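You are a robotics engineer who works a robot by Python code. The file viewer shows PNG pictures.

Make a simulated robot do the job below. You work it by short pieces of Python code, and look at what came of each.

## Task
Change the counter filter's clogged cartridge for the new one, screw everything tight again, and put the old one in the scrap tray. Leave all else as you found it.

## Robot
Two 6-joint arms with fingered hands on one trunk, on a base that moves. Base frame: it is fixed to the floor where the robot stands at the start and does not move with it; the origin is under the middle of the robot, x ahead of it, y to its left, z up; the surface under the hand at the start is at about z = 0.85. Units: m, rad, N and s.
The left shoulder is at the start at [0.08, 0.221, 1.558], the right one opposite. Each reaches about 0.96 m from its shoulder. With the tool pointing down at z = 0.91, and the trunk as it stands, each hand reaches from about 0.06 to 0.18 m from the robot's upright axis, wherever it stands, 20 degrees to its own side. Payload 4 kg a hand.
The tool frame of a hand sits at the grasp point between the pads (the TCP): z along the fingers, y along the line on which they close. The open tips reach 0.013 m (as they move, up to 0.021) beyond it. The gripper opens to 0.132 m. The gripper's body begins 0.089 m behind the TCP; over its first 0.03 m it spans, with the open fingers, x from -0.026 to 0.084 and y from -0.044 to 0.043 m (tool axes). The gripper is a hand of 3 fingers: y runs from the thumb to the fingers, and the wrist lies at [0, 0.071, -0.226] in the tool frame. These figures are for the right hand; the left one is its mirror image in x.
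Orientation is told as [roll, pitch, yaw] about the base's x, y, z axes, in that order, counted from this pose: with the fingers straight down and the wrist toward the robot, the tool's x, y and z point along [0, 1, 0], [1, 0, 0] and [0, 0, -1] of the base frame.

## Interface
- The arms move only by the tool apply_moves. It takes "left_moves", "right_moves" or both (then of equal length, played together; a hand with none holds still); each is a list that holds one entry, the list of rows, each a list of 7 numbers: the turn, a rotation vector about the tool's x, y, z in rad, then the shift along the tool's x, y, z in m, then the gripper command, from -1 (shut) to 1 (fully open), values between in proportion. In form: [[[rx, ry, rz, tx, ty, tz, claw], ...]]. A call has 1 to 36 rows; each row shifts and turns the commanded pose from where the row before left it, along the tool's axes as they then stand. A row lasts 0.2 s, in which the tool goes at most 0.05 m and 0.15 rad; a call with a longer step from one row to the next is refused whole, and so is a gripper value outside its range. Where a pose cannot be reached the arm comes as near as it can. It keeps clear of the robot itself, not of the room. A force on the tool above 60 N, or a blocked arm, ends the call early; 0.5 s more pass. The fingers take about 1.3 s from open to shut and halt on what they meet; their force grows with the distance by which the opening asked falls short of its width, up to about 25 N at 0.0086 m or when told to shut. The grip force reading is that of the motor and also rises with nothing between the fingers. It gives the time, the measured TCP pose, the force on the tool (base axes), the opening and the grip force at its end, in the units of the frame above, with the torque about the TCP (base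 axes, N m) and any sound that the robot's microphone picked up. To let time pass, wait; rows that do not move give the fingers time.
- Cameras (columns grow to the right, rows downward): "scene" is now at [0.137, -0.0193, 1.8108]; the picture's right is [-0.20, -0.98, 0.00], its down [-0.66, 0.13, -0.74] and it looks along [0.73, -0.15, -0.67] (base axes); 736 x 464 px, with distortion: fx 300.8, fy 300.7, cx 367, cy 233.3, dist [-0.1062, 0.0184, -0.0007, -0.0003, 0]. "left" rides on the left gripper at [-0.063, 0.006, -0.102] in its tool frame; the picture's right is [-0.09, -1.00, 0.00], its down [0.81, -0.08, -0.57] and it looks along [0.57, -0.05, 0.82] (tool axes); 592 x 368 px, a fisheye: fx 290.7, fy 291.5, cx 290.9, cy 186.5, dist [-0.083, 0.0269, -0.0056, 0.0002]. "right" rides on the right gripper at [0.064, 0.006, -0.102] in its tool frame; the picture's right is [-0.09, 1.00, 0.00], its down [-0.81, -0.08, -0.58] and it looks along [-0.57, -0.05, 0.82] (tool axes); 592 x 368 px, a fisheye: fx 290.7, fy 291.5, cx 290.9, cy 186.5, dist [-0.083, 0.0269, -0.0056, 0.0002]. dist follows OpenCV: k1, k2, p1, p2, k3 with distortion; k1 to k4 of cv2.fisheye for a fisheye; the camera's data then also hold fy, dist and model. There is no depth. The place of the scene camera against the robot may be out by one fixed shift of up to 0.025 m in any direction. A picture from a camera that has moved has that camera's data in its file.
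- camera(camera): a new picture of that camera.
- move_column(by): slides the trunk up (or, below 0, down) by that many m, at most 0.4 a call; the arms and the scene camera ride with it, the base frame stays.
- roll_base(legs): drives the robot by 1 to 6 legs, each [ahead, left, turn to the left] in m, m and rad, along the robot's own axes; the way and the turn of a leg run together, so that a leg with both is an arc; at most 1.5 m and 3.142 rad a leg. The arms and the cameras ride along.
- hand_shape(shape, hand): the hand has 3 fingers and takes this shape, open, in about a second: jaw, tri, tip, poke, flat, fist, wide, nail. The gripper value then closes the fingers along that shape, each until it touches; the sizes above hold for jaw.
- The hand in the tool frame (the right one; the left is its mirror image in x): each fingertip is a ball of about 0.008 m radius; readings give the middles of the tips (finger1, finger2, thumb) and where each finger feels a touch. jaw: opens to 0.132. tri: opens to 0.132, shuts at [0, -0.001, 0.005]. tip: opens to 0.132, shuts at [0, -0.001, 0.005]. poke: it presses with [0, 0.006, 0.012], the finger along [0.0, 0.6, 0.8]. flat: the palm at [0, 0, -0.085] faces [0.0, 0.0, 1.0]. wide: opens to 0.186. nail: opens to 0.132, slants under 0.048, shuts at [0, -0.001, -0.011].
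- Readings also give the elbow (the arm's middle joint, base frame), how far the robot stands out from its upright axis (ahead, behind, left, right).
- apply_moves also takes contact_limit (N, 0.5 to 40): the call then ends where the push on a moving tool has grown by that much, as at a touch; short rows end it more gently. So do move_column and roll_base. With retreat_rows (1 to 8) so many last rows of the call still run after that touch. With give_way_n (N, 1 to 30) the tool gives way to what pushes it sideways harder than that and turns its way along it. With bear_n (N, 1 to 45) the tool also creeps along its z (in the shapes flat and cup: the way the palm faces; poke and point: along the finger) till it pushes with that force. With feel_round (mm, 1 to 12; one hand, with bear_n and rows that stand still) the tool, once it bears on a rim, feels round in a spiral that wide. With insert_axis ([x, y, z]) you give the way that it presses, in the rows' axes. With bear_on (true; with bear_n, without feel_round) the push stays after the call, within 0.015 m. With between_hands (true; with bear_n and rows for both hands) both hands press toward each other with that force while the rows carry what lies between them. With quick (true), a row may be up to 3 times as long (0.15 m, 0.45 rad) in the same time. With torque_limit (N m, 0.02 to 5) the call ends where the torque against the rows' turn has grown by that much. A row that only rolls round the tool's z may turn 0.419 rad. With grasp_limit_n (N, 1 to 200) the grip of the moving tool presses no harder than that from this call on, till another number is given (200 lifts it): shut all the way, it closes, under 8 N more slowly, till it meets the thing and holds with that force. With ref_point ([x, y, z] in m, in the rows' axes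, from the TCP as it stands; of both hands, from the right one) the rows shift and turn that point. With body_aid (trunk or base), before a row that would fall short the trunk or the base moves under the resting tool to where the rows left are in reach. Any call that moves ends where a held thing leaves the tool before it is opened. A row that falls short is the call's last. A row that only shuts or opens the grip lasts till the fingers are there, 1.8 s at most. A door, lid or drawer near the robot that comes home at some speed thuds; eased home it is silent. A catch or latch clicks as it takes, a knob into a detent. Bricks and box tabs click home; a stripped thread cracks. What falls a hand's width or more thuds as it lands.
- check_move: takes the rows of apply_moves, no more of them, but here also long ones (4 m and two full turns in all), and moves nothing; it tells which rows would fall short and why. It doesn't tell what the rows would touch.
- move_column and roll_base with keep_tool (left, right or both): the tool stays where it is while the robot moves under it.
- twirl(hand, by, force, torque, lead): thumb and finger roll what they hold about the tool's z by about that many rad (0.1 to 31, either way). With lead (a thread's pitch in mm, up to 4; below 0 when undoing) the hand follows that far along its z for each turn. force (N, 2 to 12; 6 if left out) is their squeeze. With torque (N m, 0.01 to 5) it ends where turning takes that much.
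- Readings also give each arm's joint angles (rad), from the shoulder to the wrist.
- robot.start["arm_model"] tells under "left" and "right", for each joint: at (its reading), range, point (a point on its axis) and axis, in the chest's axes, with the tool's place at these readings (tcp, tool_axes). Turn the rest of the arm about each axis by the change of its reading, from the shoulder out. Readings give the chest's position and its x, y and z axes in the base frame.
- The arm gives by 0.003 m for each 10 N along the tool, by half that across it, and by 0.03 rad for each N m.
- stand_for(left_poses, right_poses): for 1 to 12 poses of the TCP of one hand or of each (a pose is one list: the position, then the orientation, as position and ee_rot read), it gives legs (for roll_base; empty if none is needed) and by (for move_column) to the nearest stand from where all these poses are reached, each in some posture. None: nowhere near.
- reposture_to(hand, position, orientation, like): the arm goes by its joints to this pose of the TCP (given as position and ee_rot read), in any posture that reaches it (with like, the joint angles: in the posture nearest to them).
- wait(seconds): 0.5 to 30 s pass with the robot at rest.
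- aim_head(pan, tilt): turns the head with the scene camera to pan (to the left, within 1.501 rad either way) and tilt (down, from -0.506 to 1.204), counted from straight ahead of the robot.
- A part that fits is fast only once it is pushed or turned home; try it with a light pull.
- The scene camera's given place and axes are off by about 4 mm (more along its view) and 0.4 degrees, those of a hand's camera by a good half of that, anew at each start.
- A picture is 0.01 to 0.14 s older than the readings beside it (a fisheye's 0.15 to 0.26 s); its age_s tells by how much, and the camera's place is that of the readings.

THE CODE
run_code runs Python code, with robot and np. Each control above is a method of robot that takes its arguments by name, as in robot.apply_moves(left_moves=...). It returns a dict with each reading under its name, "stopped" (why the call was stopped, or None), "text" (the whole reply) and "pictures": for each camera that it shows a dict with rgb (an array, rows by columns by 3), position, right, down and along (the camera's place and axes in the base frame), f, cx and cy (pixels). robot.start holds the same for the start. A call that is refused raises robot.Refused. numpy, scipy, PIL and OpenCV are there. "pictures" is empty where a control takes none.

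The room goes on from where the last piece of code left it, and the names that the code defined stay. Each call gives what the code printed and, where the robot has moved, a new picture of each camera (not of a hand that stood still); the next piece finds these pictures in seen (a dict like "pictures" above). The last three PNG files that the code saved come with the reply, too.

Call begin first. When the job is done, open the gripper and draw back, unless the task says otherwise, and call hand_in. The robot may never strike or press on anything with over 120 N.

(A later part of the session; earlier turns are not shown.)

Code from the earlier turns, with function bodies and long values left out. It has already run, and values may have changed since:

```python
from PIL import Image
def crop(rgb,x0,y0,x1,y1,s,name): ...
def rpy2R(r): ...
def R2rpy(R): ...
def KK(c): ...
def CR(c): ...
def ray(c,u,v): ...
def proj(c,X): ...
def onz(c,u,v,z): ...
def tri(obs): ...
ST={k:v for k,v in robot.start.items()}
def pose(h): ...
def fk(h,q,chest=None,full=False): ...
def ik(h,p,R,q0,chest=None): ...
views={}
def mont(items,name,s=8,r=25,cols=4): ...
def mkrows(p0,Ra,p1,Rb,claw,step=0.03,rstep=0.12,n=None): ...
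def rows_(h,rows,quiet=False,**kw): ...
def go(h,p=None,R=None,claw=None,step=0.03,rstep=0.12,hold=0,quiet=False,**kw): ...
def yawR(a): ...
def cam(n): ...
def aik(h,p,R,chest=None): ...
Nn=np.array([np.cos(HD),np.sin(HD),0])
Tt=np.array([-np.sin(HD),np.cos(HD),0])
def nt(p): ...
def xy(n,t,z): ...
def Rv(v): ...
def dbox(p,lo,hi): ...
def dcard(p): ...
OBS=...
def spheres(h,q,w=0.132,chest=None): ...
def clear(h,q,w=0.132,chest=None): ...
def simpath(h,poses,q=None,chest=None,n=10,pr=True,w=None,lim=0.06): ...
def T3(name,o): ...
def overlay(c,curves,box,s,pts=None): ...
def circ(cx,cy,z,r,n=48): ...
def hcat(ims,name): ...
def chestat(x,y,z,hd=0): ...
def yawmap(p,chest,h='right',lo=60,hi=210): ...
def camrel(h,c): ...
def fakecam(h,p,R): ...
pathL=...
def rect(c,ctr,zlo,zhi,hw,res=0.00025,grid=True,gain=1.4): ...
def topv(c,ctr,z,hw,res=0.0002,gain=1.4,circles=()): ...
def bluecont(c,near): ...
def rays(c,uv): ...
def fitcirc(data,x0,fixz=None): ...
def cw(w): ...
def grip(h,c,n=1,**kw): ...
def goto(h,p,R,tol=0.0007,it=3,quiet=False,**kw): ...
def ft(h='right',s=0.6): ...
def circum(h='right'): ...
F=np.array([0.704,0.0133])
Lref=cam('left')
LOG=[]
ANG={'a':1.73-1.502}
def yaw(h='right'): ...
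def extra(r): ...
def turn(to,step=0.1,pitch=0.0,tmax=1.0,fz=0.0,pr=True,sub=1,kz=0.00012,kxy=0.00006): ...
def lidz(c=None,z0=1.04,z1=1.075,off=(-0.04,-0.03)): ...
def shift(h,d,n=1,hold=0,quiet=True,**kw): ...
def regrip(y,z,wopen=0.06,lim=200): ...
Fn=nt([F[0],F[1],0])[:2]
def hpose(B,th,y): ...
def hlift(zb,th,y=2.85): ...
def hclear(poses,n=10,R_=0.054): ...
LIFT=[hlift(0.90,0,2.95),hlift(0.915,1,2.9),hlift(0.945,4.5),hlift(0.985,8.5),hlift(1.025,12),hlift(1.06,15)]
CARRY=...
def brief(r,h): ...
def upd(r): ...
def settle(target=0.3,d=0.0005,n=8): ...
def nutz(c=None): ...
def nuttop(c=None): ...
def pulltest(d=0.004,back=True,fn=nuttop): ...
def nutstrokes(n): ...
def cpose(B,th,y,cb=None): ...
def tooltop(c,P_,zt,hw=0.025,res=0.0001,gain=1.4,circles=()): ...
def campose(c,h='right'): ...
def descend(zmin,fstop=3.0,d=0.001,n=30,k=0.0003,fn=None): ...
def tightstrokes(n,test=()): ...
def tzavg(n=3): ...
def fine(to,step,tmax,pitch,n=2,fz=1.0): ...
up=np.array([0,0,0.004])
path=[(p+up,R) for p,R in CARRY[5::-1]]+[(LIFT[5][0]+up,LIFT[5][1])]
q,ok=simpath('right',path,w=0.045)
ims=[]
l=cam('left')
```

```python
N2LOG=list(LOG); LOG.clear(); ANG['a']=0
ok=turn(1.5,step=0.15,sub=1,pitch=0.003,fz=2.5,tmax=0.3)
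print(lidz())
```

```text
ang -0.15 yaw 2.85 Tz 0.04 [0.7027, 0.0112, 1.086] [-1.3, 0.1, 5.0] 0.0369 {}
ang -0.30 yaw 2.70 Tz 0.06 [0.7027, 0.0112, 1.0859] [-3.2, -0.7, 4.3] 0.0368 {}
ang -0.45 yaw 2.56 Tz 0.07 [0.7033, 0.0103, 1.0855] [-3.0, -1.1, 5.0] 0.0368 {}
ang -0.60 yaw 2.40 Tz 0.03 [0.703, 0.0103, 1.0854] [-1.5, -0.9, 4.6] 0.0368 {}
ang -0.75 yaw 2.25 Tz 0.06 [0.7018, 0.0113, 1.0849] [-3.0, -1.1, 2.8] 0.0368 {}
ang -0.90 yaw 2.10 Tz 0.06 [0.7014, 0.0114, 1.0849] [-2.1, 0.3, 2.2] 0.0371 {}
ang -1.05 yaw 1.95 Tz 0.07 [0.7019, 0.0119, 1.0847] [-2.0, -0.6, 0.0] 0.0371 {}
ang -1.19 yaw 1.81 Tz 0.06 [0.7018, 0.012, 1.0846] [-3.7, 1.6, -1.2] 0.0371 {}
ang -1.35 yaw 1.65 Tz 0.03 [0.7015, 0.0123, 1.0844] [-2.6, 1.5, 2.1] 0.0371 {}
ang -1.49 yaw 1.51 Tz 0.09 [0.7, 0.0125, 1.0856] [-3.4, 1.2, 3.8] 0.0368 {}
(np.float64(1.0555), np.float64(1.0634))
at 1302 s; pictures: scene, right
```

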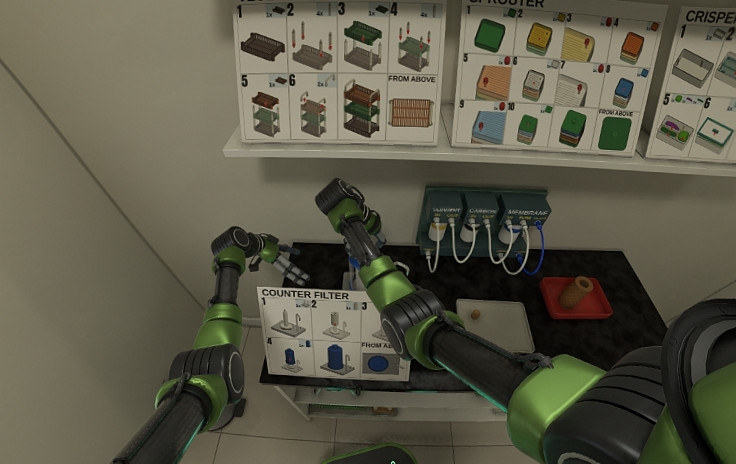

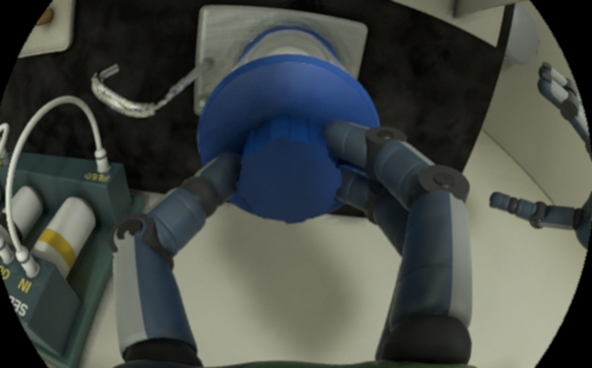

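```python
def hstrokes(n,test=()):
    for k in range(n):
        regrip(3.0,1.0855+0.003*ANG['a']/6.283,wopen=0.06,lim=200)
        n0=lidz()[0]
        pt=pulltest(0.004,fn=lambda:lidz()[0]) if k in test else ''
        ok=turn(1.5,step=0.25,sub=2,pitch=0.003,fz=1.5,pr=False,tmax=0.22)
        print('ang %.2f'%ANG['a'],'Tz',[round(a[1],2) for a in LOG[-6:]],'lid before',n0,pt,ST['right_position'])
        if not ok: break
hstrokes(5,test=(1,))
```

```text
regrip [0.7042, 0.0136, 1.0847] 0.0376 ctr [0.7029 0.0146] F [2.0, -0.3, -0.2] {}
ang -3.00 Tz [0.05, 0.03, 0.09, 0.07, 0.08, 0.04] lid before 1.0559  [0.7041, 0.0125, 1.084]
  regrip [0.7027, 0.0128, 1.0832] 0.0375 ctr [0.7035 0.0134] F [0.6, -0.2, 0.9] {}
ang -4.50 Tz [0.04, 0.04, 0.06, 0.06, 0.06, 0.06] lid before 1.0553 (0.21, -9.58, 0.0011, np.float64(1.0548)) [0.7022, 0.0134, 1.0833]
  regrip [0.704, 0.0129, 1.0823] 0.0378 ctr [0.7035 0.0133] F [0.2, 0.7, 0.6] {}
ang -5.99 Tz [0.02, 0.06, 0.03, 0.04, 0.06, 0.06] lid before 1.0536  [0.7037, 0.013, 1.0815]
  regrip [0.7044, 0.0123, 1.0815] 0.0361 ctr [0.7035 0.0131] F [2.8, 1.1, 0.4] {}
ang -7.49 Tz [0.02, 0.07, 0.05, 0.05, 0.07, 0.09] lid before 1.0525  [0.7023, 0.0108, 1.0803]
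  regrip [0.7038, 0.0149, 1.082] 0.037 ctr [0.7034 0.0155] F [1.0, -0.7, -0.3] {}
ang -8.99 Tz [0.07, 0.03, 0.04, 0.03, 0.05, 0.03] lid before 1.0518  [0.7031, 0.0132, 1.0801]
at 1375 s; pictures: scene, right
```

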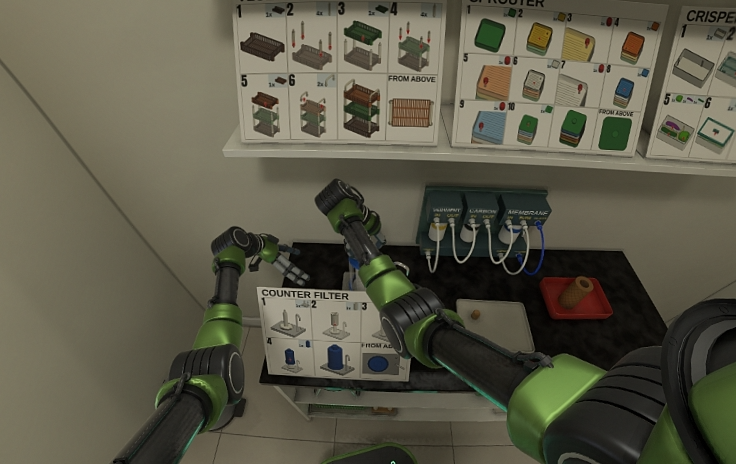

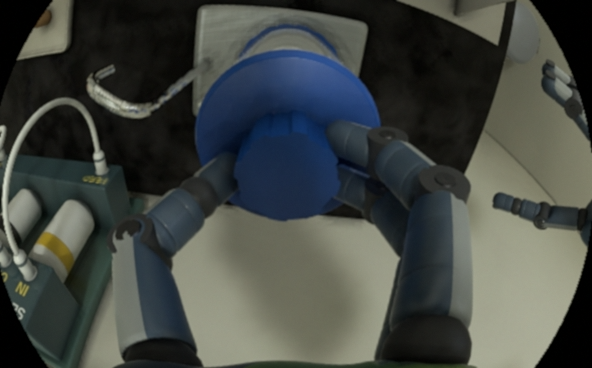

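```python
if abs(ANG['a']+9)<0.2 and max(abs(a[1]) for a in LOG)<0.2: hstrokes(6)
l=cam('left'); hcat([rect(Lref,F,0.82,1.11,0.07,res=0.00025),rect(l,F,0.82,1.11,0.07,res=0.00025)],'a.png')
```

```text
regrip [0.7047, 0.0137, 1.0799] 0.0366 ctr [0.7036 0.0139] F [3.5, 0.8, -0.2] {}
ang -10.48 Tz [0.07, 0.07, 0.05, 0.04, 0.1, 0.04] lid before 1.0513  [0.7033, 0.0127, 1.079]
  regrip [0.7037, 0.0134, 1.0812] 0.0381 ctr [0.7029 0.0145] F [1.3, -0.1, 0.3] {}
ang -11.98 Tz [0.07, 0.09, 0.08, 0.04, 0.04, 0.08] lid before 1.0508  [0.7016, 0.0116, 1.0796]
  regrip [0.7041, 0.0129, 1.0791] 0.0379 ctr [0.7032 0.0144] F [0.0, 0.4, -0.4] {}
ang -13.48 Tz [0.08, 0.06, 0.1, 0.04, 0.06, 0.07] lid before 1.0502  [0.7019, 0.0127, 1.0772]
  regrip [0.7054, 0.014, 1.0766] 0.0368 ctr [0.7032 0.0137] F [0.6, 0.1, -0.5] {}
ang -14.98 Tz [0.02, 0.03, 0.05, 0.04, 0.06, 0.04] lid before 1.0495  [0.7043, 0.0119, 1.0779]
  regrip [0.7037, 0.0127, 1.0773] 0.0379 ctr [0.7033 0.0128] F [1.1, 0.8, 0.3] {}
ang -16.47 Tz [0.04, 0.05, 0.07, 0.05, 0.04, 0.07] lid before 1.0487  [0.7032, 0.0128, 1.0756]
  regrip [0.704, 0.0133, 1.0771] 0.0392 ctr [0.703 0.012] F [2.0, 1.0, -1.0] {}
ang -17.97 Tz [0.06, 0.1, 0.03, 0.05, 0.0, 0.05] lid before 1.0479  [0.7034, 0.0139, 1.0764]
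at 1453 s; pictures: scene, right, a.png
```

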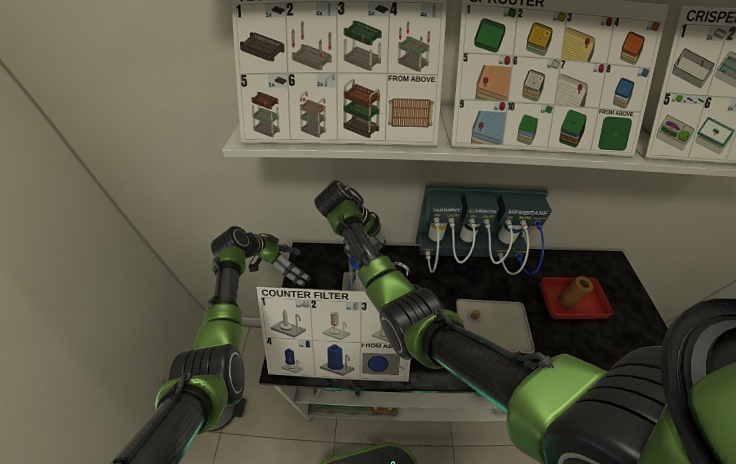

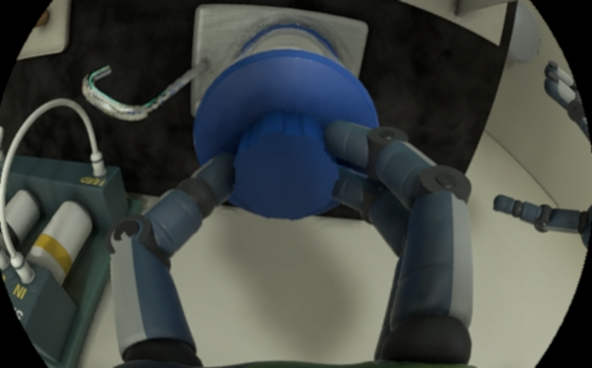

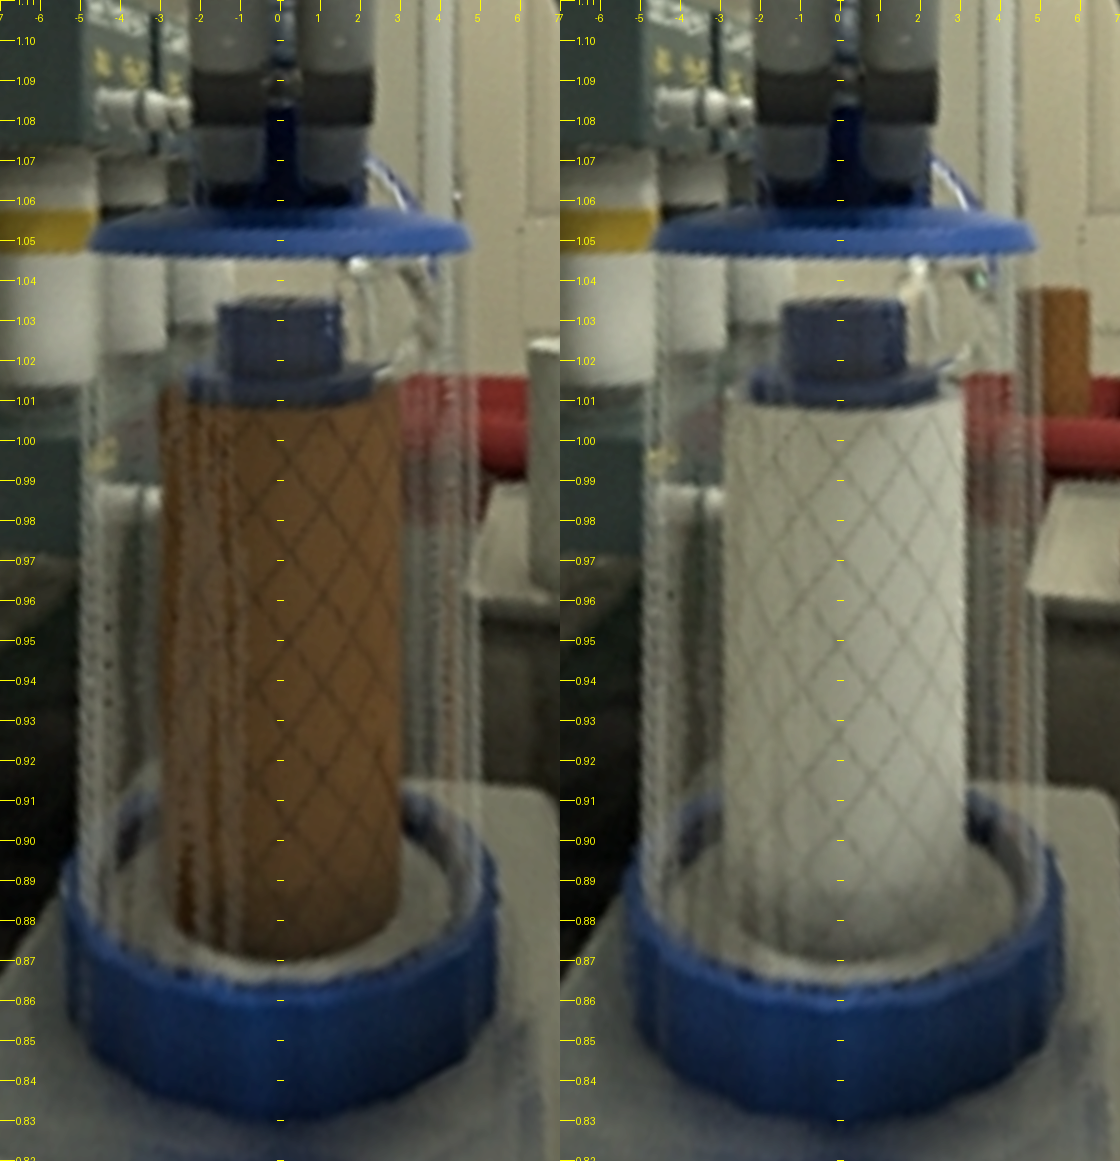

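```python
regrip(3.0,1.0765,wopen=0.06,lim=200)
c_a=cam('right')
if not fine(1.5,0.1,0.15,0.003,n=1): fine(1.5,0.04,0.50,0.003,n=2)
c_b=cam('right')
hcat([tooltop(x,campose(x),-0.007,hw=0.03,circles=[0.005]) for x in(c_a,c_b)],'a.png')
```

```text
regrip [0.7041, 0.0133, 1.0759] 0.036 ctr [0.7037 0.0134] F [0.8, -0.2, 0.8] {}
ang -18.07 yaw 2.90 Tz 0.050 [0.4, -0.7, -0.2] 0.036 {}
ang -18.17 yaw 2.80 Tz 0.045 [-0.4, -1.0, 0.1] 0.036 {}
ang -18.27 yaw 2.70 Tz 0.070 [-0.1, -1.6, 0.4] 0.036 {}
ang -18.37 yaw 2.60 Tz 0.045 [-1.5, -2.7, -0.6] 0.0369 {}
ang -18.47 yaw 2.50 Tz 0.085 [-0.3, 1.0, -0.2] 0.037 {}
ang -18.57 yaw 2.40 Tz 0.165 [0.9, 1.4, 1.9] 0.0367 {}
ang -18.60 yaw 2.36 Tz 0.203 [0.2, 1.1, 2.4] 0.0367 {}
ang -18.64 yaw 2.33 Tz 0.243 [-0.2, 1.8, -0.2] 0.0367 {}
ang -18.68 yaw 2.29 Tz 0.260 [0.1, 3.2, 0.3] 0.0367 {}
ang -18.72 yaw 2.25 Tz 0.290 [0.1, 0.6, 0.0] 0.0367 {}
ang -18.75 yaw 2.21 Tz 0.330 [2.3, 1.4, 0.2] 0.0367 {}
ang -18.79 yaw 2.17 Tz 0.367 [0.7, 0.9, -0.7] 0.0367 {}
ang -18.84 yaw 2.13 Tz 0.407 [-0.2, 1.2, 0.4] 0.0367 {}
ang -18.87 yaw 2.09 Tz 0.447 [-1.1, 1.4, -0.6] 0.0367 {}
ang -18.91 yaw 2.05 Tz 0.443 [-0.6, 1.7, 0.3] 0.0367 {}
ang -18.94 yaw 2.01 Tz 0.427 [-0.3, 1.0, -0.2] 0.0367 {}
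ang -18.98 yaw 1.97 Tz 0.483 [2.1, 0.3, 0.3] 0.0367 {}
halt
ang -19.02 yaw 1.94 Tz 0.747 [2.5, 0.4, -0.4] 0.0367 {}
at 1488 s; pictures: scene, right, a.png
```

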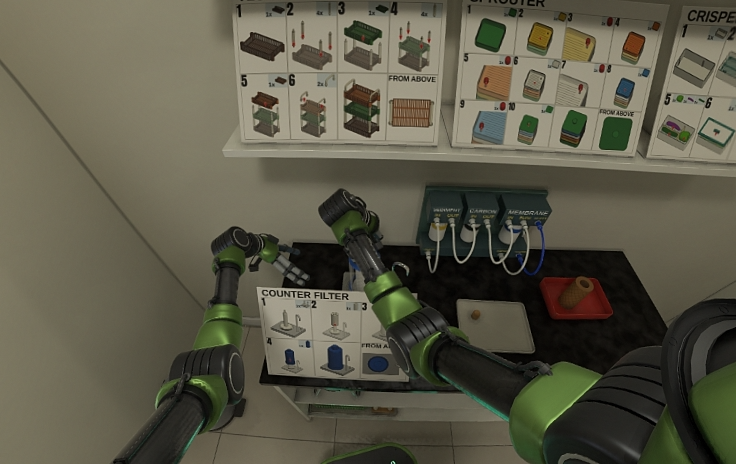

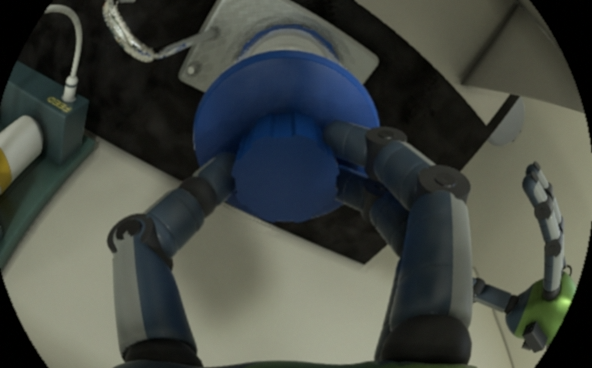

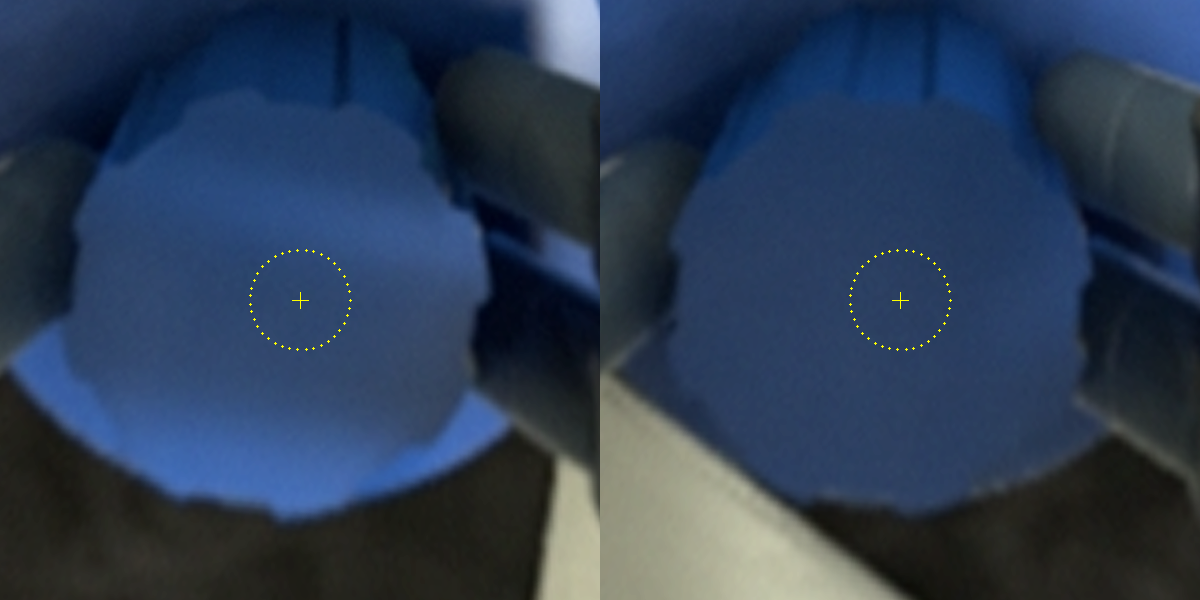

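```python
rows_('right',[[0,0,-0.04,0,0,0,-1]],quiet=False)
grip('right',cw(0.07),2,quiet=True)
go('right',xy(*Fn,1.113),yawR(2.1),step=0.01); ft()
Lend=cam('left')
path=[(xy(*Fn,1.115),yawR(2.6)),(xy(0.62,0.10,1.125),yawR(2.55)),(xy(0.59,-0.03,1.12),yawR(2.4)),(xy(0.50,-0.15,1.12),yawR(2.0)),(xy(0.43,-0.22,1.12),yawR(1.8))]
q,ok=simpath('right',path)
pl=[pathL[2],pathL[1],pathL[0],(xy(0.31,0.69,1.15),yawR(-2.0))]
q,ok2=simpath('left',pl)
if ok:
    for p,R in path:
        r=go('right',p,R,quiet=True)
        if r['stopped']: break
    grip('right',1,1); ft(); Lend=cam('left')
hcat([rect(views['l12'],F,0.82,1.11,0.08,res=0.00025),rect(Lend,F,0.82,1.11,0.08,res=0.00025)],'a.png')
```

```text
right t 1488.5 p [0.7035, 0.0135, 1.0757] rpy [0.0, -0.001, 1.967] F [1.1, 1.0, -0.3] T [-0.08, -0.03, 0.37] w 0.0367 gf 25.3 | stop: None 
right t 1491.5 p [0.7041, 0.0126, 1.1106] rpy [-0.001, -0.001, 2.102] F [-0.1, 0.1, -0.2] T [0.02, 0.0, -0.01] w 0.0693 gf 0.1 | stop: None 
[0.671 0.214 1.115] [0.  0.  2.6] .......... q [-0.22  0.49  0.    1.49 -0.46 -1.45 -2.45] {'shelf': (0.028, 'wrist')}
[0.62  0.1   1.125] [0.   0.   2.55] .......... q [-0.05  0.28  0.    1.86 -0.4  -1.55 -2.61] {'shelf': (0.033, 'wrist'), 'spout': (0.058, 'thumb'), 'card': (0.047, 'fing')}
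[ 0.59 -0.03  1.12] [0.  0.  2.4] .......... q [ 0.21  0.15  0.    2.02 -0.33 -1.54 -2.71] {'card': (0.035, 'fing'), 'tubes': (0.042, 'thumb')}
[ 0.5  -0.15  1.12] [0. 0. 2.] .......... q [ 0.49 -0.02  0.    2.22 -0.4  -1.61 -2.63] {}
[ 0.43 -0.22  1.12] [0.  0.  1.8] .......... q [ 0.74 -0.11  0.    2.32 -0.37 -1.6  -2.67] {}
[0.65 0.5  1.08] [ 0.72 -0.3  -3.04] .......... q [ 0.1   0.73  0.    0.86  0.6  -1.13 -2.92] {'card': (0.048, 'fing')}
[0.62 0.62 1.15] [ 0.5  -0.35 -2.8 ] .......... q [ 0.23  0.8   0.    1.01  0.34 -1.37 -2.76] {'card': (0.046, 'fing')}
[0.45 0.68 1.16] [ 0.2 -0.3 -2.4] .......... q [ 0.36  0.47  0.    1.69 -0.   -1.73 -2.66] {}
[0.31 0.69 1.15] [ 0.  0. -2.] .......... q [ 0.36  0.13  0.    2.14 -0.47 -1.72 -2.57] {}
right t 1501.6 p [0.3497, -0.3332, 1.1194] rpy [-0.001, 0.0, 1.802] F [0.6, -0.1, -0.1] T [-0.01, 0.0, -0.01] w 0.1311 gf 0.1 | stop: None
at 1502 s; pictures: scene, right, a.png
```

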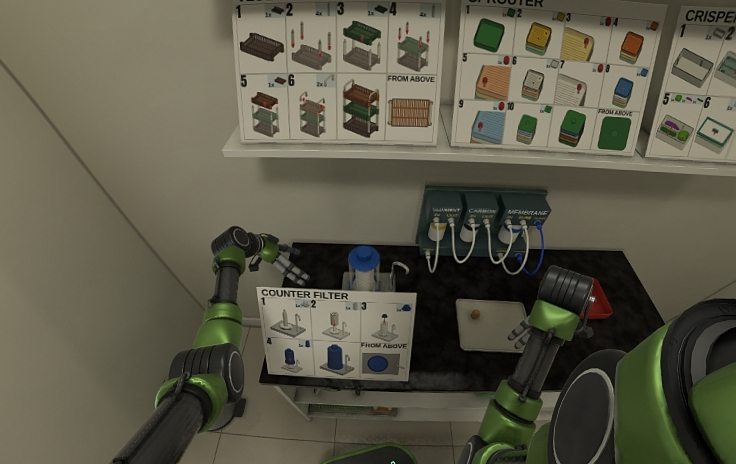

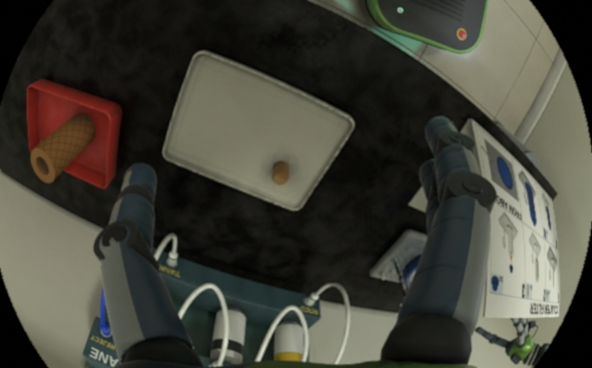

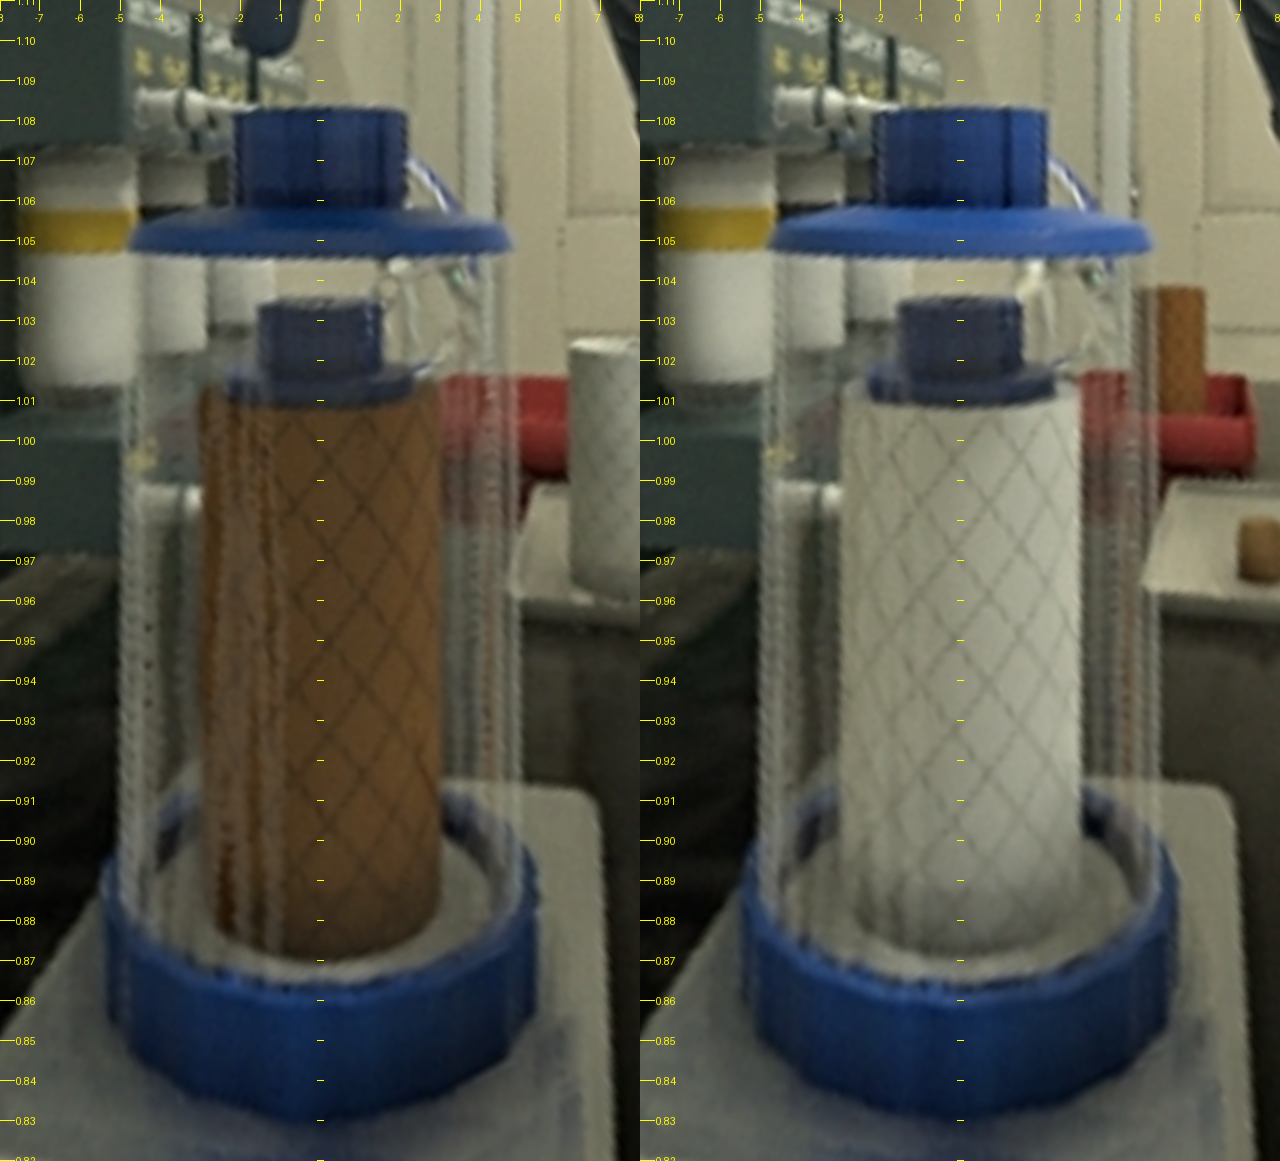

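```python
for i,(p,R) in enumerate(pl):
    r=go('left',p,R,**({'contact_limit':5} if i<2 else {}))
    if r['stopped']: break
go('right',xy(0.45,-0.08,1.13),yawR(1.9))
upd(robot.wait(seconds=2)); s=cam('scene')
hcat([Image.fromarray(views['s15']['rgb'][170:420,230:680]).resize((900,500),Image.LANCZOS),Image.fromarray(s['rgb'][170:420,230:680]).resize((900,500),Image.LANCZOS)],'a.png')
```

```text
left t 1506.7 p [0.7679, 0.2941, 1.0783] rpy [0.719, -0.302, -3.034] F [-0.2, 0.6, 0.2] T [-0.04, -0.03, 0.01] w 0.1319 gf 0.2 | stop: None 
left t 1512.8 p [0.77, 0.4179, 1.1501] rpy [0.504, -0.348, -2.809] F [0.6, -0.2, -1.0] T [-0.01, 0.0, 0.0] w 0.1319 gf 0.0 | stop: None 
left t 1514.6 p [0.6247, 0.5208, 1.1636] rpy [0.197, -0.296, -2.394] F [0.4, -0.2, 0.0] T [0.0, -0.01, -0.01] w 0.1319 gf 0.0 | stop: None 
left t 1516.4 p [0.4944, 0.5773, 1.147] rpy [0.002, -0.003, -2.0] F [0.2, -0.1, 0.1] T [-0.01, 0.02, -0.03] w 0.1319 gf 0.0 | stop: None 
right t 1518.1 p [0.4054, -0.2049, 1.1328] rpy [0.0, -0.003, 1.901] F [-0.4, 0.2, 0.8] T [0.01, 0.02, -0.03] w 0.132 gf 0.0 | stop: None
at 1520 s; pictures: scene, right, left, a.png
```

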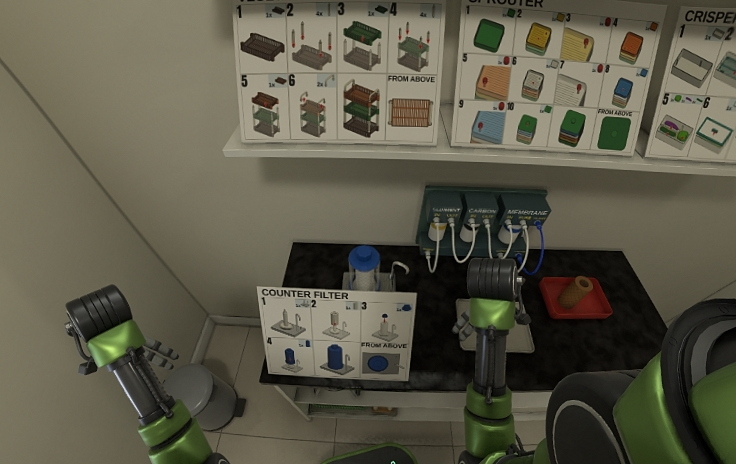

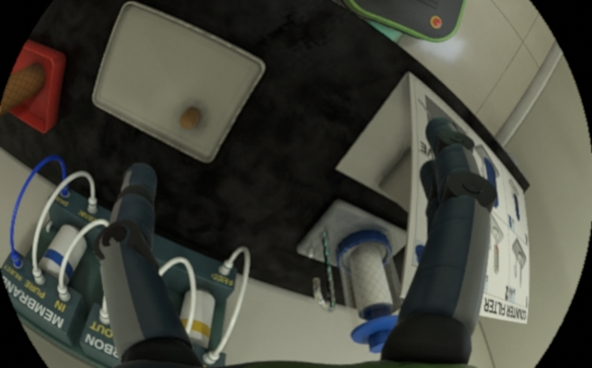

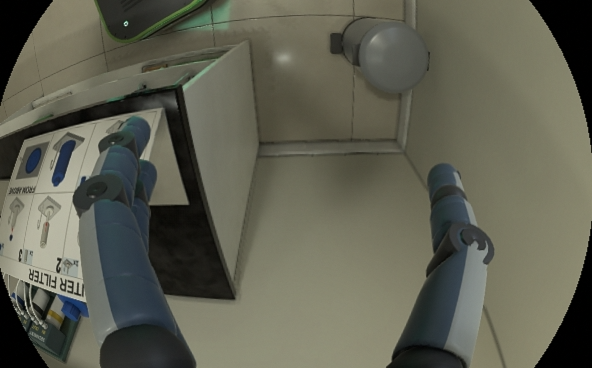

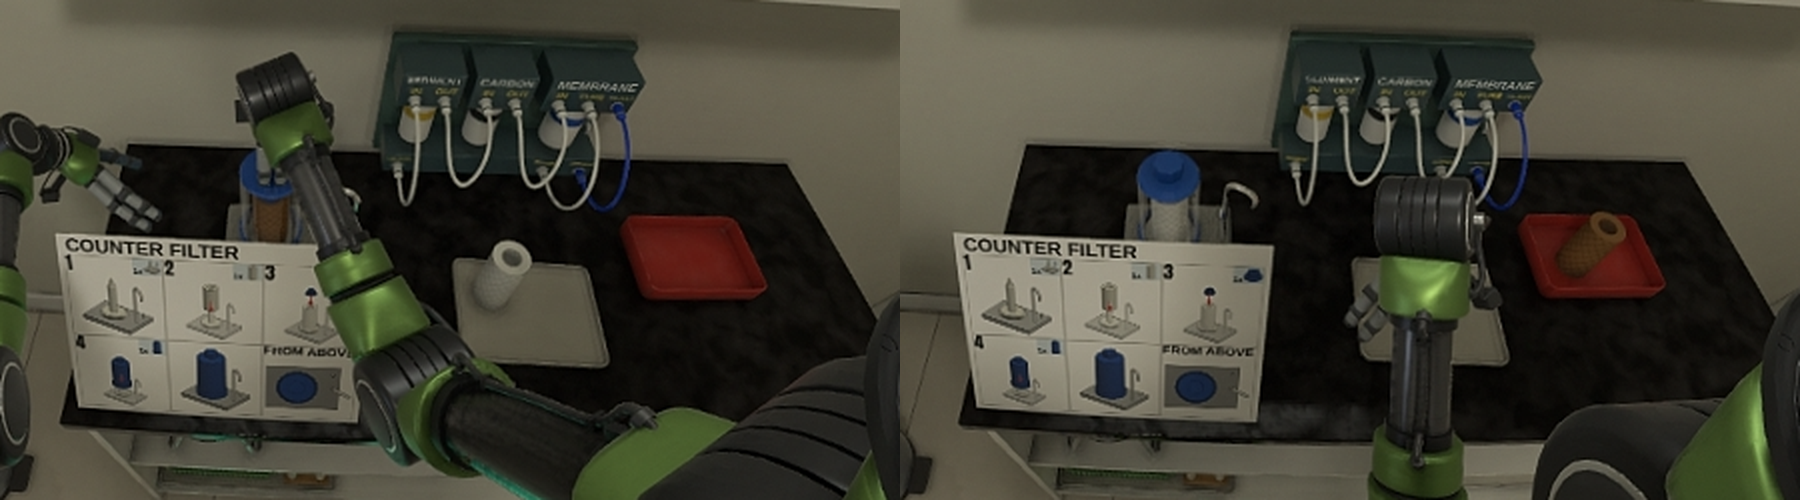

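Request:
hand_in()

```text
Handed in.
```

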